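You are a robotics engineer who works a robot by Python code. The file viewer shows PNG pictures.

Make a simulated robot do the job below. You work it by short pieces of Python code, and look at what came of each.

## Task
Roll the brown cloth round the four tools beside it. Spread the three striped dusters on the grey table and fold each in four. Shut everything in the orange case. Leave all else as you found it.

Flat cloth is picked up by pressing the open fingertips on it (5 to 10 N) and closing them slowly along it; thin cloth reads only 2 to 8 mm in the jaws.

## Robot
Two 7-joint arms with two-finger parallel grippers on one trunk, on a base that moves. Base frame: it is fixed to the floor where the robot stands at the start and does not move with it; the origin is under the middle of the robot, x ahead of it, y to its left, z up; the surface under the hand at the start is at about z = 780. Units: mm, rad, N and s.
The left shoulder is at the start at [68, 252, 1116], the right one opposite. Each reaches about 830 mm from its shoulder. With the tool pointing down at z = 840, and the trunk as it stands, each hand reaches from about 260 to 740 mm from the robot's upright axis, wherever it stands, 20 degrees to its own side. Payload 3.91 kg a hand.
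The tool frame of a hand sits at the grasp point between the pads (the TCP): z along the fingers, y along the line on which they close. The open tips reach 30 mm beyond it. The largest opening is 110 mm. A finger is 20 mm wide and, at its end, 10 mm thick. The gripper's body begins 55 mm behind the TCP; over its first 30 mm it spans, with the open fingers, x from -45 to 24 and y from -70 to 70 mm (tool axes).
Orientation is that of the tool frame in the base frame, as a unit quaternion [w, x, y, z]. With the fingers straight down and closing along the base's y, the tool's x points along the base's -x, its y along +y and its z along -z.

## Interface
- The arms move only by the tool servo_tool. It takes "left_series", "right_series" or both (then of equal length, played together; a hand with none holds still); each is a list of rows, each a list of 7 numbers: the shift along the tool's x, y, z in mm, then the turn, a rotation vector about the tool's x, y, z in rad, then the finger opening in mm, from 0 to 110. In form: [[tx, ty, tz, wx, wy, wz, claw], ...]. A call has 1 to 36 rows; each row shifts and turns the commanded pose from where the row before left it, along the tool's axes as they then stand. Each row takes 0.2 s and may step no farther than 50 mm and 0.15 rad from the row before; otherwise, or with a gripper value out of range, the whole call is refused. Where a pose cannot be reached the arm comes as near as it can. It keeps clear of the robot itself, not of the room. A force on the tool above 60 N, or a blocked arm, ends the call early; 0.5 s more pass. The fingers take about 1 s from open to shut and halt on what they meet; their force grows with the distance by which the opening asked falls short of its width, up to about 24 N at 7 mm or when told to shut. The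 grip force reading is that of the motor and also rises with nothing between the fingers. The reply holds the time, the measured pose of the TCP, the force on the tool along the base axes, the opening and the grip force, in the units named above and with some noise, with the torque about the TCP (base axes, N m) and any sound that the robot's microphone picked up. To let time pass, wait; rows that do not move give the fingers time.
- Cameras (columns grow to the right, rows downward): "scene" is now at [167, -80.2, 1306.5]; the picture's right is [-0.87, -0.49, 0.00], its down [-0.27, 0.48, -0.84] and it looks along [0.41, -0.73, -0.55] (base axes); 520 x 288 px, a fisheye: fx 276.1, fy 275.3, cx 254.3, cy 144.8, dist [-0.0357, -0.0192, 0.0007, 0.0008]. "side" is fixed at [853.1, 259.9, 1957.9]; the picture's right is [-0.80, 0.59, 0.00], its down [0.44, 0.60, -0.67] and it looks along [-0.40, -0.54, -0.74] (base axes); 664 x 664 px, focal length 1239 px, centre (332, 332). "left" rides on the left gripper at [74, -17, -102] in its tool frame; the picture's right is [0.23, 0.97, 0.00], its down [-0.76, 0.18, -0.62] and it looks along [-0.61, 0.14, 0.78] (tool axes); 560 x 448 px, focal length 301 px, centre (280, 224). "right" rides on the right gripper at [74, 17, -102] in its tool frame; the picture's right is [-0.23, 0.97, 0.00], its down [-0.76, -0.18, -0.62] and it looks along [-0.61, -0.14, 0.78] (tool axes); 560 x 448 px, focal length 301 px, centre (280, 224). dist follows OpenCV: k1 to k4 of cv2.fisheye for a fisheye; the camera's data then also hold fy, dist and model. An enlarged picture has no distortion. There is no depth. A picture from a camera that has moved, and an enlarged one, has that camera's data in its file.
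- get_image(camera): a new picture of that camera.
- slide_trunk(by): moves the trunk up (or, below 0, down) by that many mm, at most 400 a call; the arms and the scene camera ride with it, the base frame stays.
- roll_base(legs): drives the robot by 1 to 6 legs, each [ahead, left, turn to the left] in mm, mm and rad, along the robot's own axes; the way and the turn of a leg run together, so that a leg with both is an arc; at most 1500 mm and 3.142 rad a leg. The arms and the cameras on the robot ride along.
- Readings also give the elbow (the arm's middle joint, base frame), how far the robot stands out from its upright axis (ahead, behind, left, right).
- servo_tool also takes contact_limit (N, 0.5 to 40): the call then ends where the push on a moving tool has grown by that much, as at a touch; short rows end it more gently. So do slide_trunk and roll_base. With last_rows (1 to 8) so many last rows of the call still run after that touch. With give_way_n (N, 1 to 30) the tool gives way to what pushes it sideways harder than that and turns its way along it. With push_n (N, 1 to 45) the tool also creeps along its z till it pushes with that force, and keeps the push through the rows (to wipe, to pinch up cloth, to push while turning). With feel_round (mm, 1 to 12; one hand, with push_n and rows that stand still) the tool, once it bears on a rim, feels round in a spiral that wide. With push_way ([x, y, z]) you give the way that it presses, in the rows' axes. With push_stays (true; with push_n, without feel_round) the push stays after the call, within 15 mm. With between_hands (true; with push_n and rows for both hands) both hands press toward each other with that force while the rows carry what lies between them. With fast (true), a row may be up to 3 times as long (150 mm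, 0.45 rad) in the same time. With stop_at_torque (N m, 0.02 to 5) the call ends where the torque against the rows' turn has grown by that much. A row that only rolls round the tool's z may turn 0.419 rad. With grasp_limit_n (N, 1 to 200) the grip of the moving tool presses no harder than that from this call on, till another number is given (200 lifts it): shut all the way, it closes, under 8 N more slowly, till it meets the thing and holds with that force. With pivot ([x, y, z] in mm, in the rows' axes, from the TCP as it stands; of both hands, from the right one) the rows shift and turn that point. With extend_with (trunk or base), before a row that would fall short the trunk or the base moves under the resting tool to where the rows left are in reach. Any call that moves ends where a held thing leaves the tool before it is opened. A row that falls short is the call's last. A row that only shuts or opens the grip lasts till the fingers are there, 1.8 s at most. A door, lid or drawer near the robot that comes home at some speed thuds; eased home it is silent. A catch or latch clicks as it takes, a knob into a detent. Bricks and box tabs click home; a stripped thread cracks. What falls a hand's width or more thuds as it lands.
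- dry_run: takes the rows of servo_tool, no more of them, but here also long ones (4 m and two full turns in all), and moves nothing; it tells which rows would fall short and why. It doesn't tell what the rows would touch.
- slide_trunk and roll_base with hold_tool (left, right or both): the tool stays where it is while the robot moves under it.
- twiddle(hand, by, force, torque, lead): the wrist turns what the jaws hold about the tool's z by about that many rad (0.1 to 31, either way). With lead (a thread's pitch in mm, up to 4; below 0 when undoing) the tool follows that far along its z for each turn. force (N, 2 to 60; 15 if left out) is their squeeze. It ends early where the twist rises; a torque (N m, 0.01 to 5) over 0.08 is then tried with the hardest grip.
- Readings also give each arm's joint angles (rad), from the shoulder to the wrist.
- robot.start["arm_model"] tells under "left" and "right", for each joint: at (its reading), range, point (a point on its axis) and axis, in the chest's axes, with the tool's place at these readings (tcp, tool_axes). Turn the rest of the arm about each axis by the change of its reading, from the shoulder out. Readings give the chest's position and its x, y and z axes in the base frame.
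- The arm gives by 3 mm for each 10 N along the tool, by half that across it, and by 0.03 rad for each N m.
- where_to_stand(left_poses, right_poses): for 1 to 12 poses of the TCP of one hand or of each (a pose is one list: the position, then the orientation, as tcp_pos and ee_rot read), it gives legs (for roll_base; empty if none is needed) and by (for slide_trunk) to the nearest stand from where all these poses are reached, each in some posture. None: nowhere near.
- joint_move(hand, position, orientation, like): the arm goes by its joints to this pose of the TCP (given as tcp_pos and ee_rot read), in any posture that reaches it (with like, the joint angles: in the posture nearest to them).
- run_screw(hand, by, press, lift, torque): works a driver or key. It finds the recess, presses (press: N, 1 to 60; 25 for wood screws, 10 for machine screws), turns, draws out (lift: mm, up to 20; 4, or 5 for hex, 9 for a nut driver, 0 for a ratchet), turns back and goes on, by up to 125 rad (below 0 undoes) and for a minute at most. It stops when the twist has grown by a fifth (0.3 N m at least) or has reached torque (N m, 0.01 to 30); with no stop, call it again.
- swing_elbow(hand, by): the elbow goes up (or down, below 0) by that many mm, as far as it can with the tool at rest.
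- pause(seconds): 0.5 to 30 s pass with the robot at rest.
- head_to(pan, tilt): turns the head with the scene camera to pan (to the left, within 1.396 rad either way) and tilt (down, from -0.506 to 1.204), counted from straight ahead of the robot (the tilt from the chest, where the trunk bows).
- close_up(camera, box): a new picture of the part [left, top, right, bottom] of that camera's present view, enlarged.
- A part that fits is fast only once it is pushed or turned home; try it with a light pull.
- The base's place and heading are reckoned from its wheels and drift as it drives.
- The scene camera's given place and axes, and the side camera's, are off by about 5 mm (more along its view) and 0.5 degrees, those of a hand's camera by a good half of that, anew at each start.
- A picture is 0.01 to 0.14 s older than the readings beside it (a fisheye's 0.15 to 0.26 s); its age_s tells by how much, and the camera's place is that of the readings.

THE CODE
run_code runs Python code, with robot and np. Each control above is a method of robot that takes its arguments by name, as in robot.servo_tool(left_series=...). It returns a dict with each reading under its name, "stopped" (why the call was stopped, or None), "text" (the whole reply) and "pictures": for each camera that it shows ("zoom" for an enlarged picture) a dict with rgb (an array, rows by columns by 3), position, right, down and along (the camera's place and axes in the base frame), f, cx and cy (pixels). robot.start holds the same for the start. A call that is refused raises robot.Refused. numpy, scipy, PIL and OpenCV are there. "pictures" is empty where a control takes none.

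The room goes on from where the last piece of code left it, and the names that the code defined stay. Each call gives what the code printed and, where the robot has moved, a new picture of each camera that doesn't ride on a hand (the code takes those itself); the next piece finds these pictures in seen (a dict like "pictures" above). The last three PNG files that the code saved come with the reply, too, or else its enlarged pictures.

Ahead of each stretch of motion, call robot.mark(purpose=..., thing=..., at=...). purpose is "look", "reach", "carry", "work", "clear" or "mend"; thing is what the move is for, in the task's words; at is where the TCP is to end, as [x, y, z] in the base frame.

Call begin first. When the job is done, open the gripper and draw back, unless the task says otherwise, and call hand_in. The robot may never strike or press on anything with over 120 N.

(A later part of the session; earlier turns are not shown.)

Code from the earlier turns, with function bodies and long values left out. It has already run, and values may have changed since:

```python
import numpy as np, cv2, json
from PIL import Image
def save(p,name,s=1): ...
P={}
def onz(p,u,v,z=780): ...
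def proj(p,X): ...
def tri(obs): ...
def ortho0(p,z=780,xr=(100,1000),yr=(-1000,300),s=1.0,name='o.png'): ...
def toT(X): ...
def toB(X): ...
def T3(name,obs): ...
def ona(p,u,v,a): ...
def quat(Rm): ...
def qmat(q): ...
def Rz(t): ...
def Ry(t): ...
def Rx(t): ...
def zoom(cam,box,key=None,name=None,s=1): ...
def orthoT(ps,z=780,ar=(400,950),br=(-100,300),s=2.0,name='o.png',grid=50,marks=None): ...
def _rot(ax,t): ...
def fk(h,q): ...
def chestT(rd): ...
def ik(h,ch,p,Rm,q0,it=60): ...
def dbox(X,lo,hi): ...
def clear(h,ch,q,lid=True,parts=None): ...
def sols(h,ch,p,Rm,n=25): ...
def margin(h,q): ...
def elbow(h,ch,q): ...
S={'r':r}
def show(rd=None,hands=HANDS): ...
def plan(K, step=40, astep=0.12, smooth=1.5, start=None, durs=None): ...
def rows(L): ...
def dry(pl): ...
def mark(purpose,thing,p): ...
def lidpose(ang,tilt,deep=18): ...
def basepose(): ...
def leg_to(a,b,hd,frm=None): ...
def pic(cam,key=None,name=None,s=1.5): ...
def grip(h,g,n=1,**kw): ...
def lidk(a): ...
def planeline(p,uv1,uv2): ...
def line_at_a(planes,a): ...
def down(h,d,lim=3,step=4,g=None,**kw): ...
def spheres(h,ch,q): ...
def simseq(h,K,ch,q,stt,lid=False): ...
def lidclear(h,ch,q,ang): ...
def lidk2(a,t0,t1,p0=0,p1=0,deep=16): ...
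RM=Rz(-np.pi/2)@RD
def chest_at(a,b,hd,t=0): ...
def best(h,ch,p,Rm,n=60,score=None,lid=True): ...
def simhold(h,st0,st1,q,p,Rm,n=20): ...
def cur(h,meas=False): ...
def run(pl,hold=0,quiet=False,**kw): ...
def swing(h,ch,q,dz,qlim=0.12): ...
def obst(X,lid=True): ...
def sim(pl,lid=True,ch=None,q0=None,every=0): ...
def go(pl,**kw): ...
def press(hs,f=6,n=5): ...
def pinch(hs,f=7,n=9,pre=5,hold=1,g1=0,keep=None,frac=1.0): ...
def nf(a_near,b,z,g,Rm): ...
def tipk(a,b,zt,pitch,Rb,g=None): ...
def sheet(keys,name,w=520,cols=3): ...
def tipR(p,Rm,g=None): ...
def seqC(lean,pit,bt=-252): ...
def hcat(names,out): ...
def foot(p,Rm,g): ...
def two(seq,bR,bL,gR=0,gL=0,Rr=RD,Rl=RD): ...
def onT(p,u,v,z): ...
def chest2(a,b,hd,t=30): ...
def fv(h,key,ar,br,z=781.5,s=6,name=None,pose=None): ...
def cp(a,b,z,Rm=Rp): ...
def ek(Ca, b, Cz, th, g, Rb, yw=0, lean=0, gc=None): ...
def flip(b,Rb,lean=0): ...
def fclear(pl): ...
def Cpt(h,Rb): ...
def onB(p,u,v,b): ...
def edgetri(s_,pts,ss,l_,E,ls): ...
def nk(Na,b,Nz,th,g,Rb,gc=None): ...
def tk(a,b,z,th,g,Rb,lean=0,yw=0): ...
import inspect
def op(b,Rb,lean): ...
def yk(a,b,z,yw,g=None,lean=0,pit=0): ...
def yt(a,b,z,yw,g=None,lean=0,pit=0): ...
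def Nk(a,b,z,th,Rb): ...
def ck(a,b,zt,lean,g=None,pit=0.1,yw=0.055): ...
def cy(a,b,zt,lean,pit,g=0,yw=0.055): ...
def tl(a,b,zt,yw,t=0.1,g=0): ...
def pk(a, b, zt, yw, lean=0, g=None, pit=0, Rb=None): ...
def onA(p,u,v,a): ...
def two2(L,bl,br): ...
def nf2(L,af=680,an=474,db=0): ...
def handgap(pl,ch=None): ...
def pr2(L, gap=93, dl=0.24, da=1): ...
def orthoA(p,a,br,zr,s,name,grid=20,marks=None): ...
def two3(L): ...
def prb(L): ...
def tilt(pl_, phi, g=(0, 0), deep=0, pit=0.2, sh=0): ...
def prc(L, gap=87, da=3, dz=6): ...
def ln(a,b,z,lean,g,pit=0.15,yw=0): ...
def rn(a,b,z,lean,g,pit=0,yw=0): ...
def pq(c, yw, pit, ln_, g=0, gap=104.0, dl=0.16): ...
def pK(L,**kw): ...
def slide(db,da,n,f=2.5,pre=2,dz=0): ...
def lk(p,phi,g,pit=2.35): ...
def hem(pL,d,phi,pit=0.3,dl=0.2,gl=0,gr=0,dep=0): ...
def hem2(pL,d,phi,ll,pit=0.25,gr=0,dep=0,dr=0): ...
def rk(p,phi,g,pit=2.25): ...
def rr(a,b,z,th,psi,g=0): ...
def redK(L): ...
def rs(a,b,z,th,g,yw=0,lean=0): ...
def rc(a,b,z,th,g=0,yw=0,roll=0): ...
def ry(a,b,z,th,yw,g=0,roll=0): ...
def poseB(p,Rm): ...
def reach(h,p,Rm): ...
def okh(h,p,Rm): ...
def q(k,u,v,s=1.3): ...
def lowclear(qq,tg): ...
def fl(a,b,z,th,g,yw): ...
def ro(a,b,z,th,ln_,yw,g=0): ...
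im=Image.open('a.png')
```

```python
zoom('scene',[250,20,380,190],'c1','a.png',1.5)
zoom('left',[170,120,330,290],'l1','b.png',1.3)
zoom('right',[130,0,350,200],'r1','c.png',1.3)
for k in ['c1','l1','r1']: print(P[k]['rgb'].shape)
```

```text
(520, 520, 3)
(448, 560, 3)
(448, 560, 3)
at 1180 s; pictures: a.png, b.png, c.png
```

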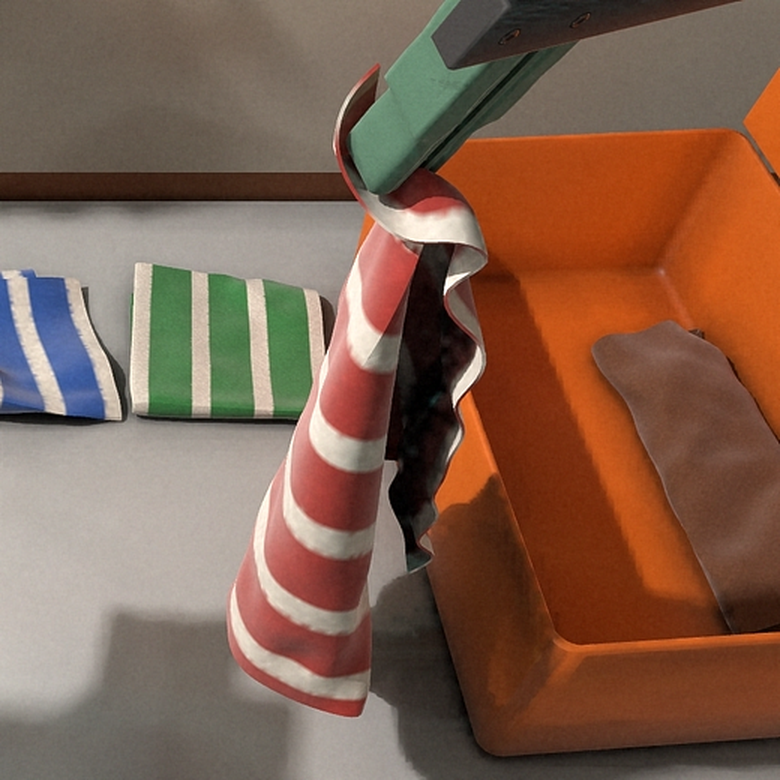

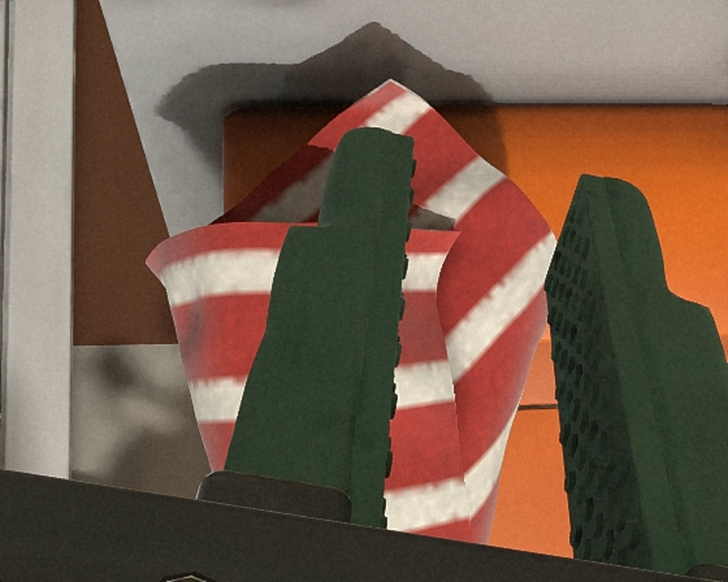

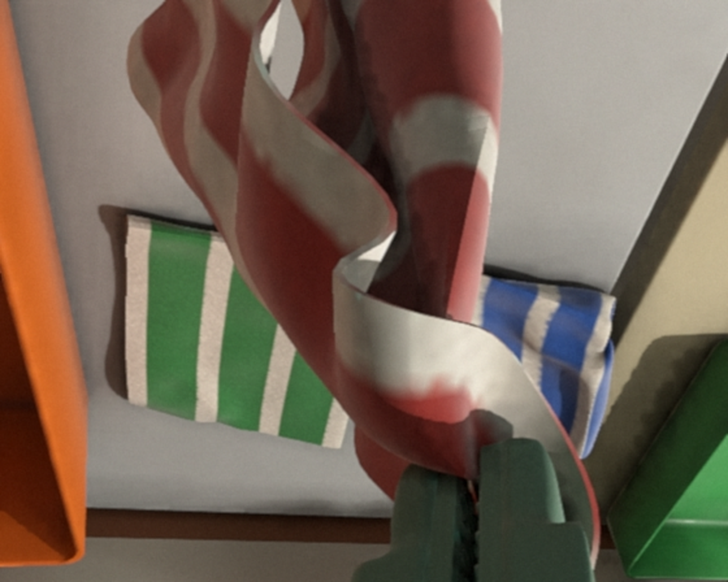

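```python
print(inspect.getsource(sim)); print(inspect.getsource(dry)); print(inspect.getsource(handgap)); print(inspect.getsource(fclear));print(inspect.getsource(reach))
for h in ['left','right']: print(h,[np.round(j['range'],2).tolist() for j in robot.start['arm_model'][h]['joints']] if 'joints' in robot.start['arm_model'][h] else robot.start['arm_model'][h].keys())
K={'right':[ro(535,25,1130,0.4,-0.25,0.0,0),ro(550,20,1165,0.5,-0.2,1.1,0)],'left':[pk(525,222,932,0,0.95,30,0.2,Rb=RM),pk(530,220,935,0,1.2,36,0.15,Rb=RM)]}
pl=plan(K,step=25,astep=0.12)
print(len(pl['right']));sim(pl,every=3);print(handgap(pl));dry(pl)
```

```text
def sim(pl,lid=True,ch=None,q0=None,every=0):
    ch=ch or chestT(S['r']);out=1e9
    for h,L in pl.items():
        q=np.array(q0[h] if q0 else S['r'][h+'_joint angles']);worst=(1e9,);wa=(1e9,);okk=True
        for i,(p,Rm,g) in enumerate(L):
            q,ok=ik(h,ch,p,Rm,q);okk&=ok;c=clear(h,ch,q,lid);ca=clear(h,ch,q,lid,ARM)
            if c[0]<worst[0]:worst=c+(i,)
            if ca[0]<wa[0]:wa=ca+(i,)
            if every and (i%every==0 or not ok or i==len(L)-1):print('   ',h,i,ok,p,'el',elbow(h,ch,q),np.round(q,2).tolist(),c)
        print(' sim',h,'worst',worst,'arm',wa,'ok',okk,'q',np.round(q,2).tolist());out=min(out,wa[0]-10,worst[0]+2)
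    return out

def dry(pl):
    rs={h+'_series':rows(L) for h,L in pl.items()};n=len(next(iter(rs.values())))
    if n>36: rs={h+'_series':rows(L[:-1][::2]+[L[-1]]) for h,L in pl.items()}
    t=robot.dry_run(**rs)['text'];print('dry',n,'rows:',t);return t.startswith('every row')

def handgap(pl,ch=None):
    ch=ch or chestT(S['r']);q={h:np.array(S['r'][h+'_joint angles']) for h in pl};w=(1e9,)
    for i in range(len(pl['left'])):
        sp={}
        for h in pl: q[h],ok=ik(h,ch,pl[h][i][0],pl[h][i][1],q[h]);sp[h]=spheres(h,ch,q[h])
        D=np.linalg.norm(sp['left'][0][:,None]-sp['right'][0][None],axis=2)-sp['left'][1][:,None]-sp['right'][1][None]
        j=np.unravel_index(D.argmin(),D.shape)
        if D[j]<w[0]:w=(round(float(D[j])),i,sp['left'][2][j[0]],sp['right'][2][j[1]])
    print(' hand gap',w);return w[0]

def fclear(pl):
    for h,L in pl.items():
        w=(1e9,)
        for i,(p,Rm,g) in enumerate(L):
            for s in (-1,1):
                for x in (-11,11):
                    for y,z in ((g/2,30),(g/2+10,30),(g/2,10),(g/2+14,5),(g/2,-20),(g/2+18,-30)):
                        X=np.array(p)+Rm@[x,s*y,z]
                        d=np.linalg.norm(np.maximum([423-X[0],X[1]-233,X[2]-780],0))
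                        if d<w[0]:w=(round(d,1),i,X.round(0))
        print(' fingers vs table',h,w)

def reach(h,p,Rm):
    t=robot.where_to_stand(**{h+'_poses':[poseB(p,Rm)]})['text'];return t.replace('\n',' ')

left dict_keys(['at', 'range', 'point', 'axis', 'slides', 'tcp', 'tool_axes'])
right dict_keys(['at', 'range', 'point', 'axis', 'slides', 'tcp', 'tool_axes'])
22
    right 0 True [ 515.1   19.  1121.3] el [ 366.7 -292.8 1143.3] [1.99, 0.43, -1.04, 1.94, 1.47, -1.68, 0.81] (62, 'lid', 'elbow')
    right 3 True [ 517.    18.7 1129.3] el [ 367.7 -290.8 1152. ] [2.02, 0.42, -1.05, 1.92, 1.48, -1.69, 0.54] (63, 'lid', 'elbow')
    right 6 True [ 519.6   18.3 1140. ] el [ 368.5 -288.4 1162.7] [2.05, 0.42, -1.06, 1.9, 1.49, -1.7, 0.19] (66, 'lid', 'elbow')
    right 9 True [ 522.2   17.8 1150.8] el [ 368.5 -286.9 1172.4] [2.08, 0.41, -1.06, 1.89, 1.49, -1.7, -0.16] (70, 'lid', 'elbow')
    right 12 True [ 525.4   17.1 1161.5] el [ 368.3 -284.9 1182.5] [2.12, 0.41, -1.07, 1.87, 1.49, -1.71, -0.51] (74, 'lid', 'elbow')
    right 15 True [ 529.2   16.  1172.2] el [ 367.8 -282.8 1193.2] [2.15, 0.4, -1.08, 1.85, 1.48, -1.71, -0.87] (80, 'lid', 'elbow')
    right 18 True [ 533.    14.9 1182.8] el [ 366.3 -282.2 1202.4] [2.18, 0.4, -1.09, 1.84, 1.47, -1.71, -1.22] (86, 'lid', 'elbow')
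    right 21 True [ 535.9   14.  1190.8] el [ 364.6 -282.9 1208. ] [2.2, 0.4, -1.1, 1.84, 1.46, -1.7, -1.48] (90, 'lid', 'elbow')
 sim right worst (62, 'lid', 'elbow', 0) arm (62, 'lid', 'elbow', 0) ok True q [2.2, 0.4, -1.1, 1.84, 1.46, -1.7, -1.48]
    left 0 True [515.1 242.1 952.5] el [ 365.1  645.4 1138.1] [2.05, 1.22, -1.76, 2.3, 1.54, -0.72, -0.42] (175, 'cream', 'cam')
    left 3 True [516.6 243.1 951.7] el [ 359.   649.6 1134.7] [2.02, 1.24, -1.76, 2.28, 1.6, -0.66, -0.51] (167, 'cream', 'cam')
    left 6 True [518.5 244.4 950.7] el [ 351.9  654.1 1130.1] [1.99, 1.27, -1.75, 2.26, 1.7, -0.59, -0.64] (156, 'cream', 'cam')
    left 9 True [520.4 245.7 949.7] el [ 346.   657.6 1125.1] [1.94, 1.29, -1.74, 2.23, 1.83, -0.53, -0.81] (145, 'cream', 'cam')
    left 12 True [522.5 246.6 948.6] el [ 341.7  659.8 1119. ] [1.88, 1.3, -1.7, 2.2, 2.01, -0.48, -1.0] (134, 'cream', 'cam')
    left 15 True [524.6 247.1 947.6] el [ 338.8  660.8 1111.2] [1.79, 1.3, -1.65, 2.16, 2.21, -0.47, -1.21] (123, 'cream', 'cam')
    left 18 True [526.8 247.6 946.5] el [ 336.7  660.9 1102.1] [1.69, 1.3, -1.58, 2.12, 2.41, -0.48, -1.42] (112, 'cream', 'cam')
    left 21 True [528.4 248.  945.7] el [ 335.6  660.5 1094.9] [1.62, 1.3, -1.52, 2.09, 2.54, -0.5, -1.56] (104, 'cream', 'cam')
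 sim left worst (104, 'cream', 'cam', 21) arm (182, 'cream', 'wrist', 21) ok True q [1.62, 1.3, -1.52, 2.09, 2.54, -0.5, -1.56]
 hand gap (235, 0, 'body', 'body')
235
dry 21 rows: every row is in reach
at 1180 s; pictures: scene, side
```

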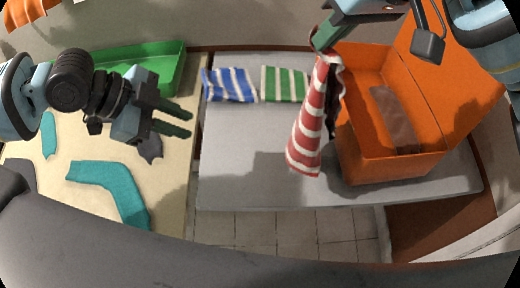

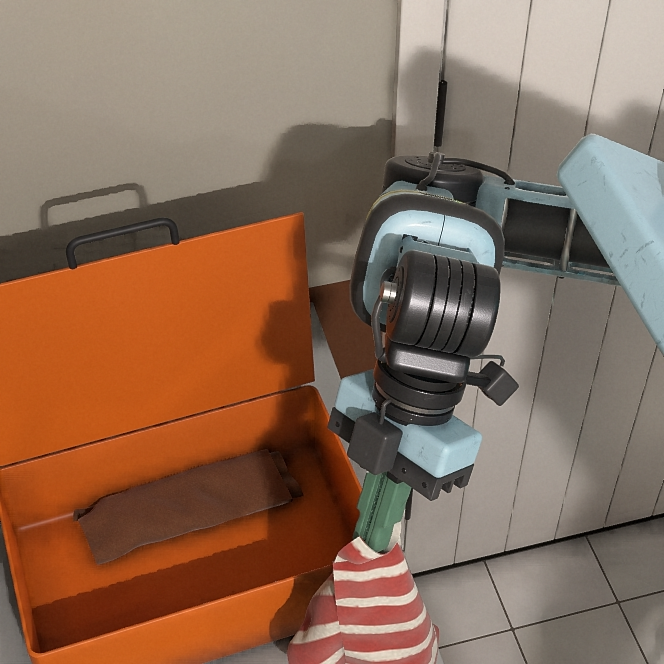

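```python
print(np.round(robot.start['arm_model']['right']['range'],2).tolist())
mark('mend','red striped duster',(536,14,1191))
rd=run(pl,hold=5)
pic('left','l0','c.png',1.5)
zoom('scene',[170,0,370,200],'c1','a.png',1.5)
zoom('side',[200,400,464,664],'s1','b.png',1)
```

```text
[[-1.15, 2.97], [-0.4, 2.57], [-2.57, 2.57], [0.03, 2.51], [-2.86, 2.86], [-2.01, 2.01], [-3.0, 3.0]]
t 1185.6 stopped: None | base [ 67.3 140.1] -0.183 chest z 1150.0
  right p [ 536.5   13.5 1190.5] z [0.47, 0.2, -0.86] x [0.82, -0.45, 0.35] F [-0.7 -0.2 -0.4] op 1.8 gf 24.1 el [ 364.7 -283.9 1207. ] q [2.2, 0.41, -1.09, 1.84, 1.45, -1.7, -1.48]
  left p [528.1 247.9 945.9] z [0.06, -0.93, -0.36] x [0.14, 0.36, -0.92] F [ 2.  -0.2 -2.6] op 35.2 gf 0.0 el [ 334.2  660.5 1092. ] q [1.58, 1.3, -1.48, 2.1, 2.52, -0.5, -1.54]
   * left_mean force [1.63, -0.91, -2.62]
   * right_mean force [-0.61, 0.11, -0.51]
   * left joints allow a turn about the tool's z of [1.571, -4.712]
   * right joints allow a turn about the tool's z of [4.538, -1.396]
   * stops so far 1
at 1187 s; pictures: scene, side, c.png, a.png, b.png
```

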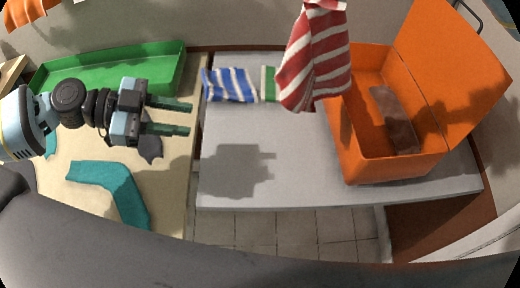

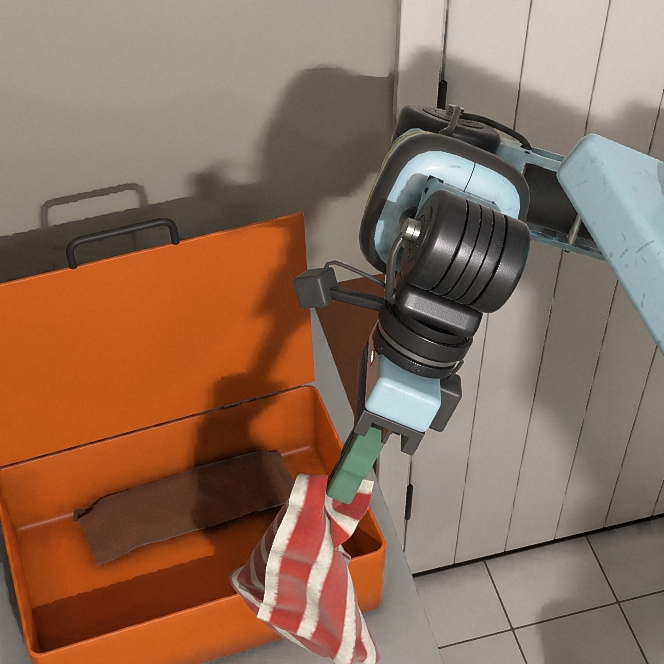

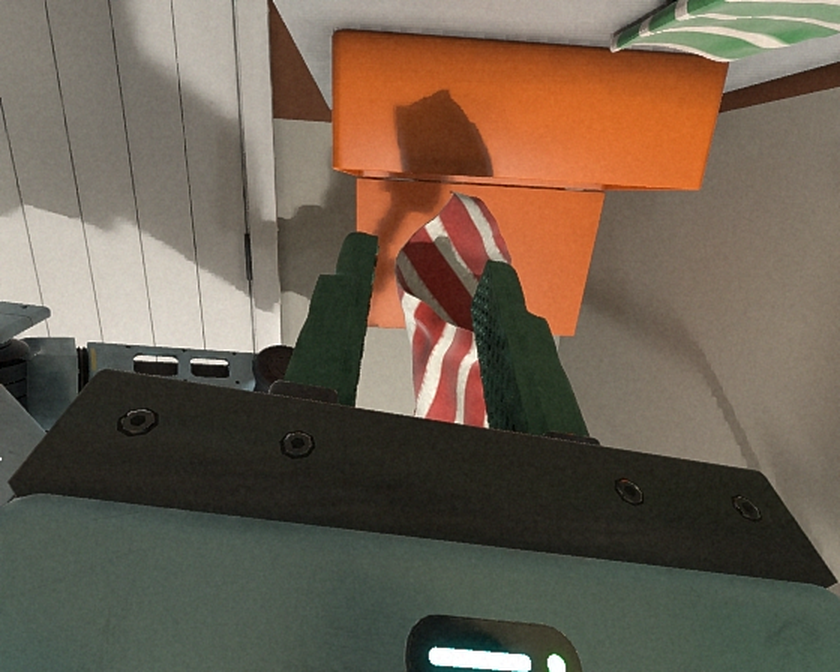

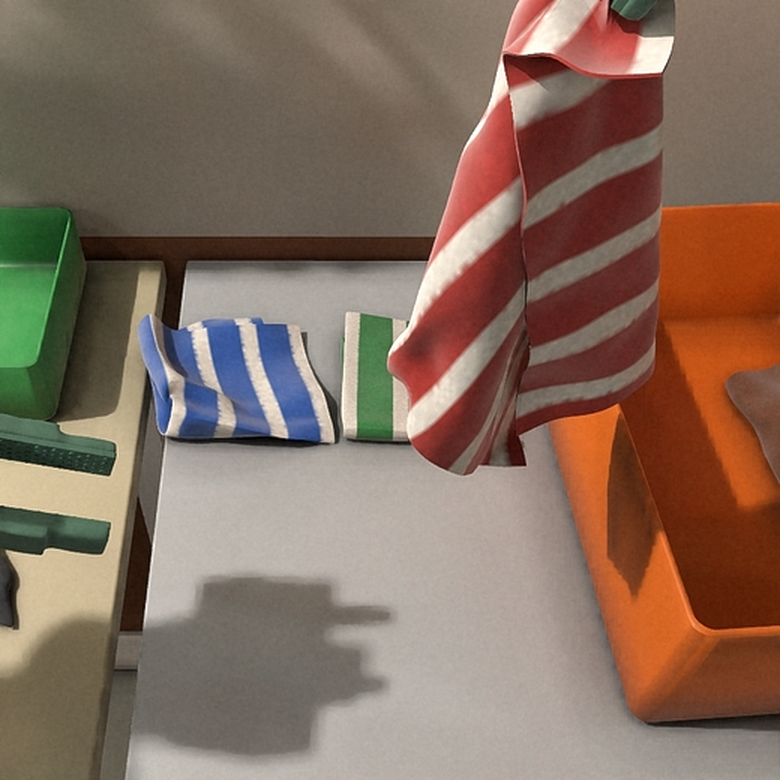

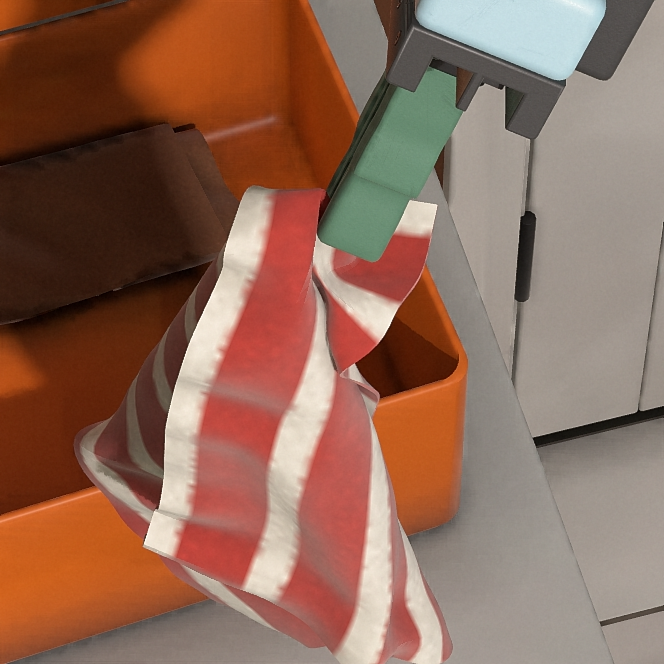

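```python
import time
ims=[]
for i in range(4):
    zoom('scene',[230,0,370,140],f'c{i}',f'a{i}.png',0.8); zoom('side',[200,450,414,664],f's{i}',f'b{i}.png',0.63); time.sleep(0.35)
hcat([f'a{i}.png' for i in range(4)],'a.png');hcat([f'b{i}.png' for i in range(4)],'b.png')
zoom('left',[220,110,380,290],'l1','c.png',1.5)
Image.open('a.png').save('a.png');Image.open('b.png').save('b.png')
```

```text
at 1187 s; pictures: c.png, a.png, b.png
```

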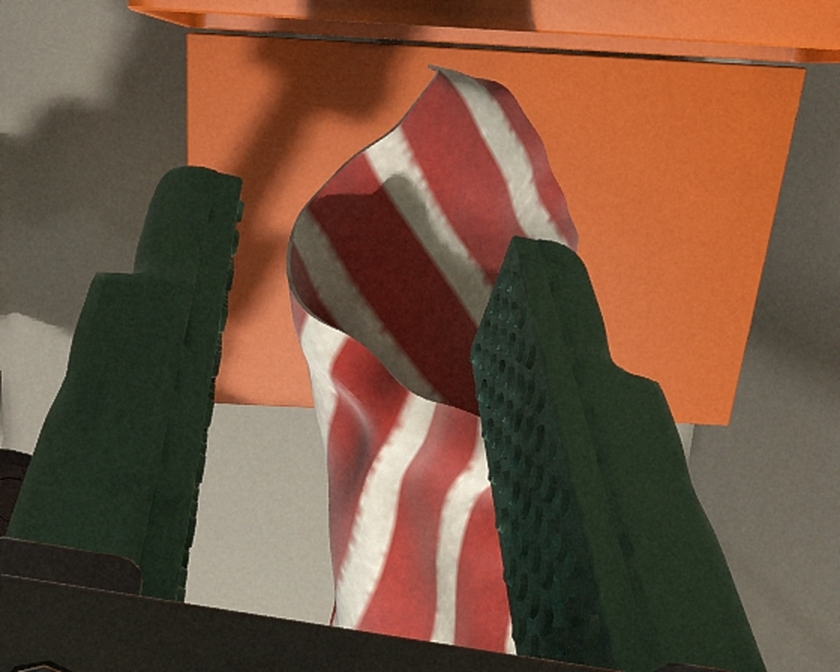

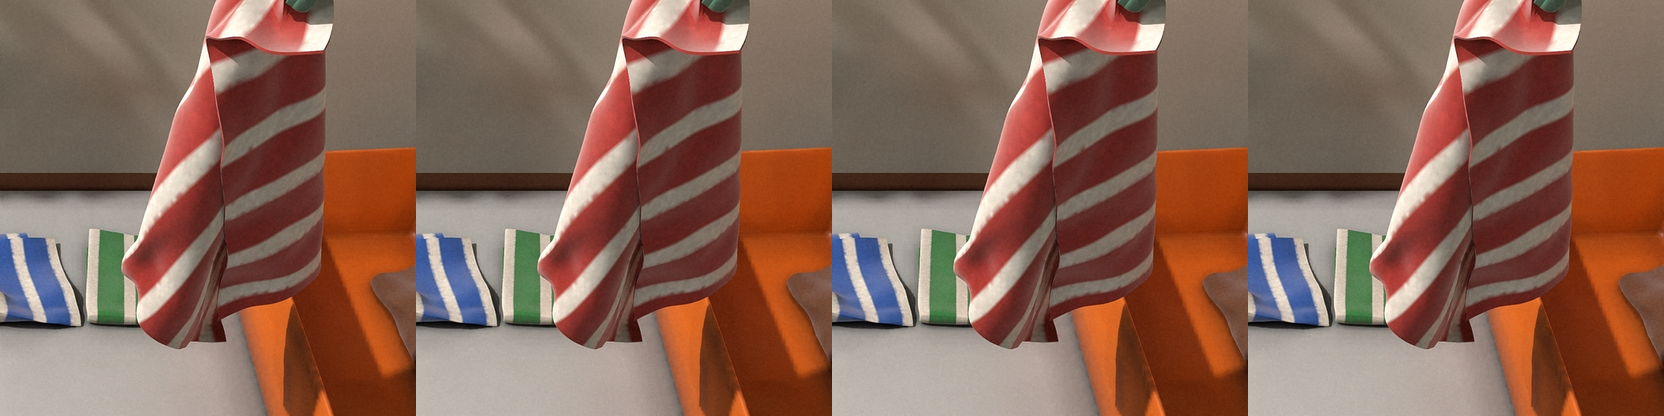

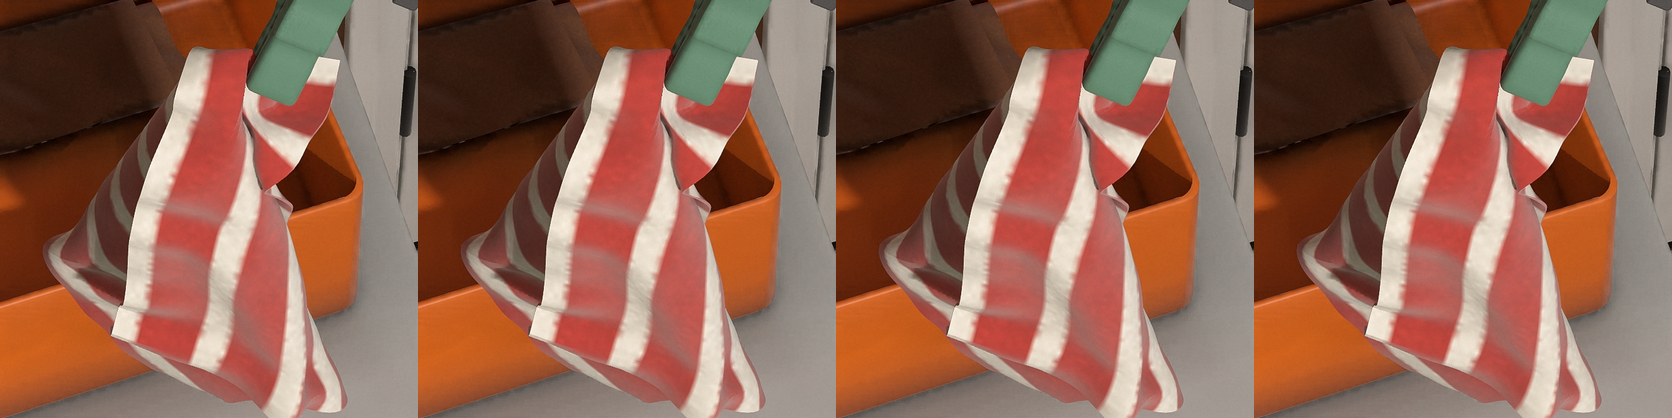

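```python
pic('right','r0','c.png',1.5)
zoom('side',[200,450,414,664],'s1','b.png',1.3)
zoom('scene',[230,0,370,140],'c1','a.png',1.5)
```

```text
at 1187 s; pictures: c.png, b.png, a.png
```

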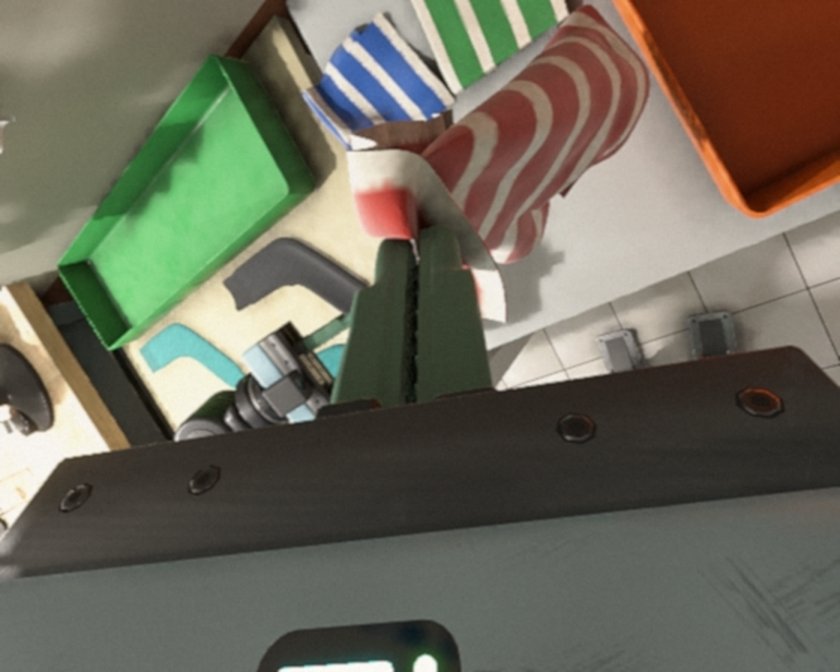

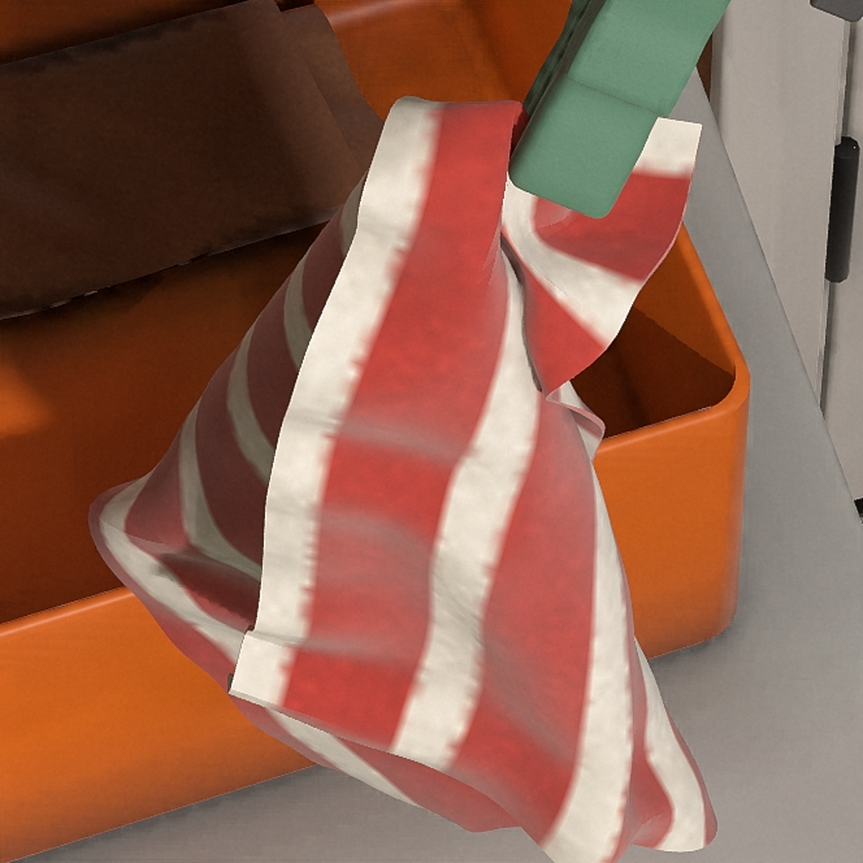

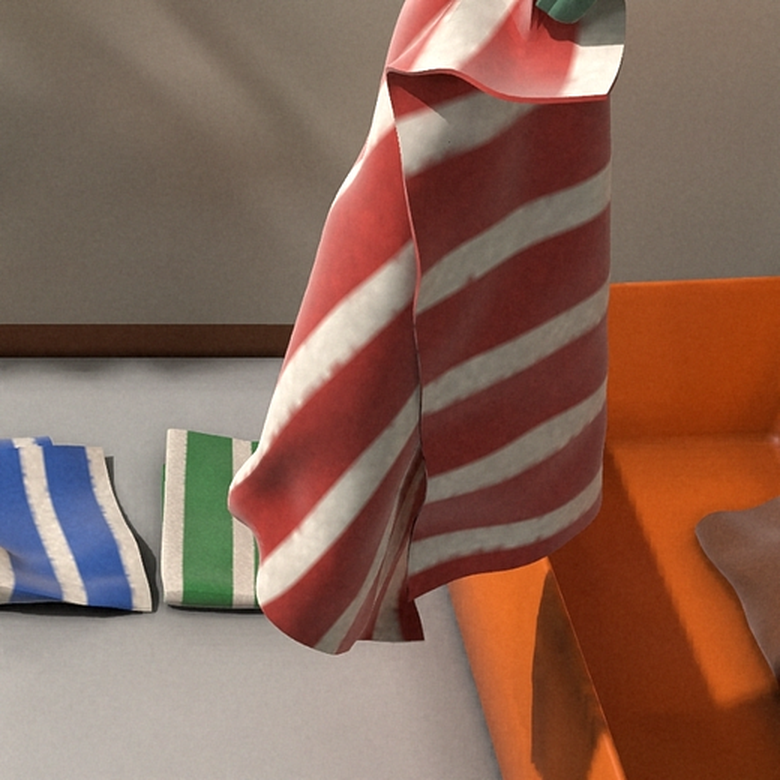

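```python
zoom('right',[200,40,400,200],'r1','c.png',1.5)
T3('W2',[q('s1',230,690,1.3),q('r0',454,113,1.5)])
T3('R2',[q('c1',424,641,1.5),q('l1',432,67,1.5)])
T3('R1',[q('c1',409,597,1.5),q('r0',565,193,1.5)])
T3('W1',[q('c1',609,96,1.5),q('s1',701,124,1.3),q('r0',505,322,1.5)])
```

```text
W2 [ 625.6   29.1 1016.5] [0.2 0.2]
R2 [574.5 -10.5 908.2] [2.1 2.1]
R1 [552.4   6.5 955.6] [1. 1.]
W1 [ 519.3    6.6 1152.3] [1.5 1.7 0.4]
at 1187 s; pictures: c.png
```

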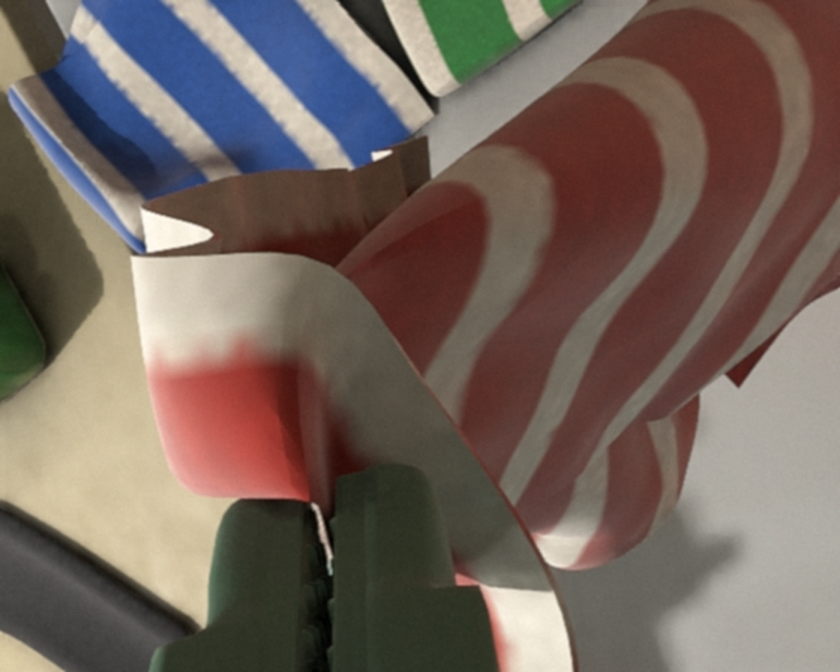

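```python
A=T3('h2a',[q('s1',395,750,1.3),q('l1',435,402,1.5)])
B=T3('h2b',[q('s1',445,766,1.3),q('l1',410,392,1.5)])
C=T3('h3a',[q('s1',540,845,1.3),q('l1',347,339,1.5)])
E=T3('kink',[q('s1',247,630,1.3),q('r1',392,148,1.5)])
E=T3('kink2',[q('s1',358,233,1.3),q('r1',133,256,1.5)])
W2=np.array([625.6,29.1,1016.5]);d=W2-A;print(d,np.arctan2(d[1],d[0]))
pr,Rr,_=cur('right');tr=pr+30*Rr[:,2];print(tr)
for dl in (0.9,1.2,1.5):
  for tp in ((480,60,1165),(470,90,1150),(520,60,1150)):
    K={'right':[tipR((np.array(tp)+tr)/2,Rz(dl/2)@Rr,0),tipR(tp,Rz(dl)@Rr,0)]}
    pl=plan(K,step=15,astep=0.08);print(dl,tp,Rz(dl)@(W2-tr)+tp);sim(pl)
```

```text
h2a [ 585.7   44.2 1005.9] [9.1 9.1]
h2b [ 576.4   48.8 1001.7] [8.6 8.6]
h3a [557.2  62.3 982.6] [10.8 10.8]
kink [ 622.3   29.3 1040.5] [1.1 1.1]
kink2 [ 593.5   22.  1163.5] [1. 1.]
[ 39.9 -15.1  10.6] -0.3622463689760236
[ 550.7   19.5 1164.7]
0.9 (480, 60, 1165) [ 519.   124.7 1016.8]
 sim right worst (68, 'lid', 'elbow', 13) arm (68, 'lid', 'elbow', 13) ok True q [2.07, 0.4, -0.93, 1.85, 1.79, -1.65, -2.27]
0.9 (470, 90, 1150) [ 509.   154.7 1001.8]
 sim right worst (68, 'lid', 'elbow', 12) arm (68, 'lid', 'elbow', 12) ok True q [2.06, 0.34, -0.97, 1.89, 1.74, -1.61, -2.2]
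0.9 (520, 60, 1150) [ 559.   124.7 1001.8]
 sim right worst (66, 'lid', 'elbow', 12) arm (66, 'lid', 'elbow', 12) ok True q [2.05, 0.37, -0.97, 1.73, 1.74, -1.63, -2.38]
1.2 (480, 60, 1165) [ 498.2  133.3 1016.8]
 sim right worst (66, 'lid', 'elbow', 15) arm (66, 'lid', 'elbow', 15) ok True q [2.04, 0.35, -0.91, 1.73, 1.89, -1.71, -2.6]
1.2 (470, 90, 1150) [ 488.2  163.3 1001.8]
 sim right worst (66, 'lid', 'elbow', 13) arm (66, 'lid', 'elbow', 13) ok True q [2.03, 0.3, -0.94, 1.77, 1.85, -1.67, -2.54]
1.2 (520, 60, 1150) [ 538.2  133.3 1001.8]
 sim right worst (65, 'lid', 'elbow', 14) arm (65, 'lid', 'elbow', 14) ok True q [2.03, 0.32, -0.95, 1.59, 1.84, -1.71, -2.72]
1.5 (480, 60, 1165) [ 475.7  135.4 1016.8]
 sim right worst (66, 'lid', 'elbow', 15) arm (66, 'lid', 'elbow', 15) ok True q [2.04, 0.28, -0.9, 1.59, 1.97, -1.82, -2.91]
1.5 (470, 90, 1150) [ 465.7  165.4 1001.8]
 sim right worst (66, 'lid', 'elbow', 13) arm (66, 'lid', 'elbow', 13) ok True q [2.02, 0.24, -0.92, 1.63, 1.94, -1.77, -2.86]
1.5 (520, 60, 1150) [ 515.7  135.4 1001.8]
 sim right worst (66, 'lid', 'elbow', 13) arm (66, 'lid', 'elbow', 13) ok False q [1.92, 0.15, -0.73, 1.46, 1.76, -1.98, -2.97]
at 1187 s; pictures: none, as the robot has not moved
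```

```python
ch=chestT(S['r']);qr=np.array([2.04,0.35,-0.91,1.73,1.89,-1.71,-2.6])
for tp in ((420,0,1100),(400,0,950),(500,0,880),(600,0,830),(660,0,790)):
  for th,le in ((0.3,-0.2),(0,0),(0,-0.2),(-0.2,0),(0.3,0.2)):
    out=[]
    for yw in (2.2,2.5,2.8,3.1):
        p,Rm,_=ro(*tp,th,le,yw);qq,ok=ik('right',ch,p,Rm,qr);out.append((ok,round(qq[6],2),round(qq[5],2),clear('right',ch,qq,True)[0]))
    print(tp,th,le,out)
```

```text
(420, 0, 1100) 0.3 -0.2 [(True, np.float64(-2.27), np.float64(-1.77), 83), (True, np.float64(-2.56), np.float64(-1.79), 78), (True, np.float64(-2.86), np.float64(-1.82), 74), (False, np.float64(-2.97), np.float64(-1.98), 79)]
(420, 0, 1100) 0 0 [(True, np.float64(-2.27), np.float64(-1.97), 80), (True, np.float64(-2.57), np.float64(-1.98), 78), (True, np.float64(-2.87), np.float64(-1.98), 78), (False, np.float64(-2.97), np.float64(-1.98), 76)]
(420, 0, 1100) 0 -0.2 [(True, np.float64(-2.32), np.float64(-1.85), 71), (True, np.float64(-2.61), np.float64(-1.88), 68), (True, np.float64(-2.9), np.float64(-1.91), 65), (False, np.float64(-2.97), np.float64(-1.98), 60)]
(420, 0, 1100) -0.2 0 [(True, np.float64(-2.34), np.float64(-1.98), 83), (True, np.float64(-2.64), np.float64(-1.98), 83), (True, np.float64(-2.94), np.float64(-1.97), 83), (False, np.float64(-2.97), np.float64(-1.98), 73)]
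(420, 0, 1100) 0.3 0.2 [(True, np.float64(-2.12), np.float64(-1.98), 115), (True, np.float64(-2.42), np.float64(-1.97), 116), (True, np.float64(-2.72), np.float64(-1.98), 115), (False, np.float64(-2.97), np.float64(-1.98), 117)]
(400, 0, 950) 0.3 -0.2 [(True, np.float64(-2.22), np.float64(-1.64), 95), (True, np.float64(-2.53), np.float64(-1.65), 95), (True, np.float64(-2.84), np.float64(-1.67), 95), (True, np.float64(-2.97), np.float64(-1.07), 121)]
(400, 0, 950) 0 0 [(True, np.float64(-2.23), np.float64(-1.8), 63), (True, np.float64(-2.53), np.float64(-1.83), 63), (True, np.float64(-2.83), np.float64(-1.86), 63), (False, np.float64(-2.97), np.float64(-1.94), 73)]
(400, 0, 950) 0 -0.2 [(True, np.float64(-2.32), np.float64(-1.68), 86), (True, np.float64(-2.63), np.float64(-1.7), 86), (True, np.float64(-2.93), np.float64(-1.73), 86), (False, np.float64(-2.97), np.float64(-1.36), 99)]
(400, 0, 950) -0.2 0 [(True, np.float64(-2.31), np.float64(-1.85), 61), (True, np.float64(-2.61), np.float64(-1.89), 62), (True, np.float64(-2.9), np.float64(-1.92), 63), (False, np.float64(-2.97), np.float64(-1.98), 91)]
(400, 0, 950) 0.3 0.2 [(True, np.float64(-1.97), np.float64(-1.91), 62), (True, np.float64(-2.27), np.float64(-1.93), 62), (True, np.float64(-2.58), np.float64(-1.95), 62), (True, np.float64(-2.89), np.float64(-1.98), 62)]
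(500, 0, 880) 0.3 -0.2 [(True, np.float64(-2.53), np.float64(-1.48), 59), (True, np.float64(-2.84), np.float64(-1.49), 65), (True, np.float64(-2.96), np.float64(-1.1), 70), (False, np.float64(-2.97), np.float64(-0.37), 68)]
(500, 0, 880) 0 0 [(True, np.float64(-2.56), np.float64(-1.72), 64), (True, np.float64(-2.86), np.float64(-1.74), 65), (False, np.float64(-2.97), np.float64(-1.56), 63), (False, np.float64(-2.97), np.float64(-1.24), 93)]
(500, 0, 880) 0 -0.2 [(True, np.float64(-2.64), np.float64(-1.6), 59), (True, np.float64(-2.95), np.float64(-1.62), 60), (False, np.float64(-2.97), np.float64(-1.35), 72), (False, np.float64(-2.97), np.float64(-0.38), 135)]
(500, 0, 880) -0.2 0 [(True, np.float64(-2.65), np.float64(-1.8), 65), (True, np.float64(-2.96), np.float64(-1.82), 66), (False, np.float64(-2.97), np.float64(-1.63), 50), (False, np.float64(-2.97), np.float64(-1.86), 60)]
(500, 0, 880) 0.3 0.2 [(True, np.float64(-2.3), np.float64(-1.78), 62), (True, np.float64(-2.61), np.float64(-1.79), 63), (True, np.float64(-2.92), np.float64(-1.81), 63), (False, np.float64(-2.97), np.float64(-0.89), 99)]
(600, 0, 830) 0.3 -0.2 [(True, np.float64(-2.81), np.float64(-1.34), 8), (True, np.float64(-2.97), np.float64(-1.06), 15), (False, np.float64(-2.97), np.float64(-0.24), 78), (False, np.float64(-2.97), np.float64(-0.36), 17)]
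(600, 0, 830) 0 0 [(True, np.float64(-2.88), np.float64(-1.61), 25), (False, np.float64(-2.97), np.float64(-1.44), 33), (False, np.float64(-2.97), np.float64(-0.99), 53), (False, np.float64(-2.97), np.float64(-0.13), 165)]
(600, 0, 830) 0 -0.2 [(True, np.float64(-2.96), np.float64(-1.51), 8), (False, np.float64(-2.97), np.float64(-1.32), 26), (False, np.float64(-2.97), np.float64(-1.03), 49), (False, np.float64(-2.97), np.float64(0.03), 155)]
(600, 0, 830) -0.2 0 [(False, np.float64(-2.97), np.float64(-1.6), 22), (False, np.float64(-2.97), np.float64(-1.5), 22), (False, np.float64(-2.97), np.float64(-1.62), 37), (False, np.float64(-2.97), np.float64(-0.9), 63)]
(600, 0, 830) 0.3 0.2 [(True, np.float64(-2.58), np.float64(-1.6), 44), (True, np.float64(-2.88), np.float64(-1.6), 50), (True, np.float64(-2.97), np.float64(-0.98), 58), (False, np.float64(-2.97), np.float64(-0.72), 46)]
(660, 0, 790) 0.3 -0.2 [(True, np.float64(-2.97), np.float64(-1.18), -11), (False, np.float64(-2.97), np.float64(-0.44), -11), (False, np.float64(-2.97), np.float64(-0.52), 27), (False, np.float64(-2.97), np.float64(-0.34), 1)]
(660, 0, 790) 0 0 [(False, np.float64(-2.97), np.float64(-1.19), -10), (False, np.float64(-2.97), np.float64(-1.29), 7), (False, np.float64(-2.97), np.float64(-0.86), 21), (False, np.float64(-2.97), np.float64(-0.23), 121)]
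(660, 0, 790) 0 -0.2 [(False, np.float64(-2.97), np.float64(-1.32), -11), (False, np.float64(-2.97), np.float64(-0.99), 3), (False, np.float64(-2.97), np.float64(-0.63), 34), (True, np.float64(-1.17), np.float64(0.91), -10)]
(660, 0, 790) -0.2 0 [(False, np.float64(-2.97), np.float64(-1.59), -4), (False, np.float64(-2.97), np.float64(-1.49), 0), (False, np.float64(-2.97), np.float64(-1.34), 41), (False, np.float64(-2.97), np.float64(-0.24), 124)]
(660, 0, 790) 0.3 0.2 [(True, np.float64(-2.76), np.float64(-1.45), 23), (True, np.float64(-2.97), np.float64(-1.3), 28), (False, np.float64(-2.97), np.float64(-1.08), 31), (False, np.float64(-2.97), np.float64(-0.53), 111)]
at 1187 s; pictures: none, as the robot has not moved
```

```python
dl=1.1;tp=np.array((480,60,1165.))
W2n=Rz(dl)@(W2-tr)+tp;ang=-0.36+dl;o=np.array([np.cos(ang),np.sin(ang),0]);print(W2n,ang)
L=1.1;yl=ang-np.pi/2
Rl=pk(0,0,0,yl,L,0,0,Rb=RM)[1];print(Rl)
tipc=W2n+22*Rl[:,2]-14*Rl[:,0];print('clamp tips',tipc)
pre=tipc-70*Rl[:,2]
K={'right':[tipR((tp+tr)/2,Rz(dl/2)@Rr,0),tipR(tp,Rz(dl)@Rr,0)],
   'left':[pk(555,222,990,yl/2,1.15,40,0.07,Rb=RM),tipR(pre,Rl,44)]}
pl=plan(K,step=12,astep=0.06,smooth=3);print(len(pl['left']));sim(pl,every=4);handgap(pl);dry(pl)
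K2={'right':K['right']+[K['right'][-1]],'left':K['left']+[tipR(tipc,Rl,44)]}
pl2=plan(K2,step=12,astep=0.06);sim(pl2);handgap(pl2)
```

```text
[ 505.4  131.2 1016.8] 0.7400000000000001
[[ 0.3  0.7 -0.7]
 [ 0.3 -0.7 -0.6]
 [-0.9 -0.  -0.5]]
clamp tips [ 486.2  113.7 1019.2]
23
    right 0 True [ 536.5   13.5 1190.5] el [ 364.9 -283.5 1206.8] [2.2, 0.41, -1.09, 1.84, 1.45, -1.7, -1.48] (89, 'lid', 'elbow')
    right 4 True [ 528.7   17.  1190.5] el [ 363.4 -288.6 1200.3] [2.17, 0.42, -1.06, 1.86, 1.5, -1.67, -1.61] (85, 'lid', 'elbow')
    right 8 True [ 515.9   22.9 1190.6] el [ 362.5 -293.4 1189.8] [2.14, 0.44, -1.02, 1.86, 1.58, -1.64, -1.83] (79, 'lid', 'elbow')
    right 12 True [ 503.5   29.1 1190.6] el [ 364.1 -293.3 1180.1] [2.1, 0.43, -0.98, 1.85, 1.67, -1.63, -2.05] (74, 'lid', 'elbow')
    right 16 True [ 491.9   36.4 1190.7] el [ 368.3 -287.8 1171.9] [2.07, 0.41, -0.94, 1.82, 1.76, -1.64, -2.26] (69, 'lid', 'elbow')
    right 20 True [ 480.9   43.4 1190.7] el [ 374.  -278.6 1165.7] [2.05, 0.38, -0.92, 1.78, 1.84, -1.68, -2.46] (66, 'lid', 'elbow')
    right 22 True [ 478.9   44.6 1190.8] el [ 375.2 -276.5 1164.8] [2.05, 0.37, -0.91, 1.77, 1.86, -1.69, -2.49] (66, 'lid', 'elbow')
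 sim right worst (66, 'lid', 'elbow', 20) arm (66, 'lid', 'elbow', 20) ok True q [2.05, 0.37, -0.91, 1.77, 1.86, -1.69, -2.49]
    left 0 True [528.4 248.  945.7] el [ 335.   660.9 1092.3] [1.59, 1.3, -1.48, 2.09, 2.52, -0.5, -1.54] (104, 'cream', 'cam')
    left 4 True [537.9 247.8 960.4] el [ 349.4  652.4 1094. ] [1.64, 1.25, -1.46, 2.01, 2.53, -0.67, -1.52] (121, 'cream', 'cam')
    left 8 True [553.6 247.6 984.3] el [ 377.5  632.8 1096.6] [1.73, 1.15, -1.44, 1.85, 2.56, -0.95, -1.51] (148, 'cream', 'cam')
    left 12 True [ 563.5  239.  1008.9] el [ 408.8  605.4 1101.9] [1.81, 1.04, -1.43, 1.7, 2.57, -1.18, -1.5] (176, 'cream', 'cam')
    left 16 True [ 558.3  208.4 1035.2] el [ 441.3  568.4 1111.3] [1.88, 0.89, -1.43, 1.61, 2.58, -1.34, -1.46] (202, 'tray', 'cam')
    left 20 True [ 553.   179.1 1060.1] el [ 468.1  526.3 1123.3] [1.95, 0.75, -1.43, 1.5, 2.6, -1.49, -1.44] (192, 'wallB', 'wrist')
    left 22 True [ 552.1  173.8 1064.6] el [ 472.5  517.7 1125.7] [1.96, 0.72, -1.43, 1.48, 2.6, -1.51, -1.44] (189, 'wallB', 'wrist')
 sim left worst (104, 'cream', 'cam', 0) arm (182, 'cream', 'wrist', 0) ok True q [1.96, 0.72, -1.43, 1.48, 2.6, -1.51, -1.44]
 hand gap (216, 22, 'body', 'cam')
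dry 22 rows: every row is in reach
 sim right worst (66, 'lid', 'elbow', 19) arm (66, 'lid', 'elbow', 19) ok True q [2.05, 0.37, -0.91, 1.77, 1.86, -1.69, -2.49]
 sim left worst (104, 'cream', 'cam', 0) arm (182, 'cream', 'wrist', 0) ok True q [1.91, 0.7, -1.46, 1.66, 2.55, -1.32, -1.4]
 hand gap (191, 26, 'body', 'body')
at 1187 s; pictures: scene, side
```

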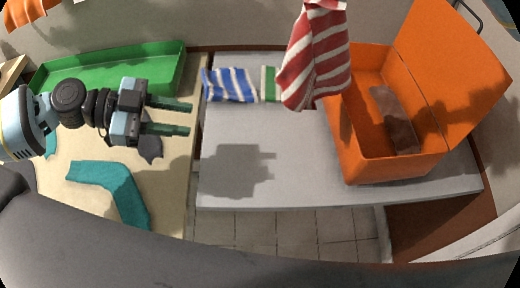

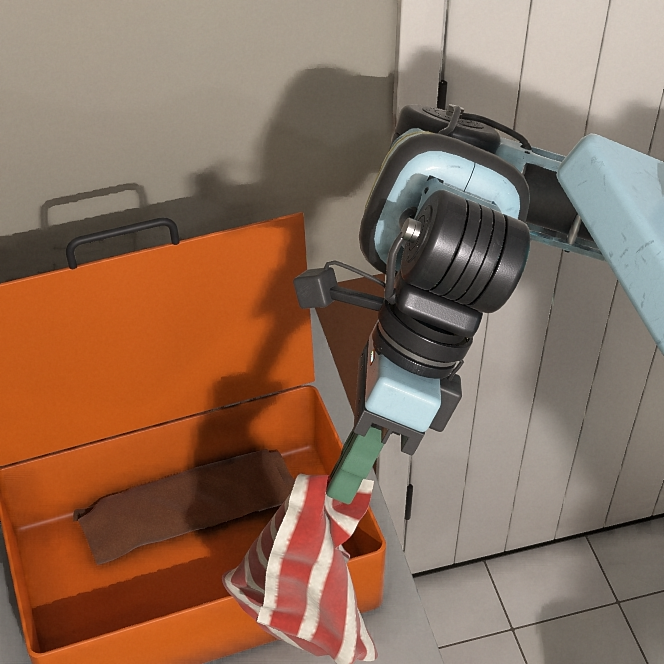

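```python
mark('reach','red striped duster',pre-30*Rl[:,2])
rd=run(pl,hold=7)
pic('left','l0','c.png',1.5)
zoom('right',[200,40,400,200],'r1','b.png',1.5)
zoom('scene',[160,0,320,160],'c1','a.png',1.5)
```

```text
t 1192.9 stopped: None | base [ 67.3 140.1] -0.183 chest z 1150.4
  right p [ 478.9   44.6 1190.8] z [0.04, 0.51, -0.86] x [0.77, 0.53, 0.35] F [-0.7 -0.2 -0.6] op 1.8 gf 24.0 el [ 375.3 -275.7 1164.1] q [2.04, 0.37, -0.91, 1.77, 1.85, -1.69, -2.49]
  left p [ 552.5  174.4 1064.6] z [-0.65, -0.61, -0.45] x [0.34, 0.3, -0.89] F [-0.9 -1.9 -4. ] op 44.2 gf 0.1 el [ 471.8  518.1 1121. ] q [1.94, 0.72, -1.4, 1.49, 2.58, -1.52, -1.43]
   * left_mean force [-1.45, -1.43, -3.86]
   * right_mean force [-0.63, -0.05, -0.49]
   * left joints allow a turn about the tool's z of [1.745, -4.538]
   * right joints allow a turn about the tool's z of [6.109, -0.524]
   * stops so far 1
at 1193 s; pictures: scene, side, c.png, b.png, a.png
```

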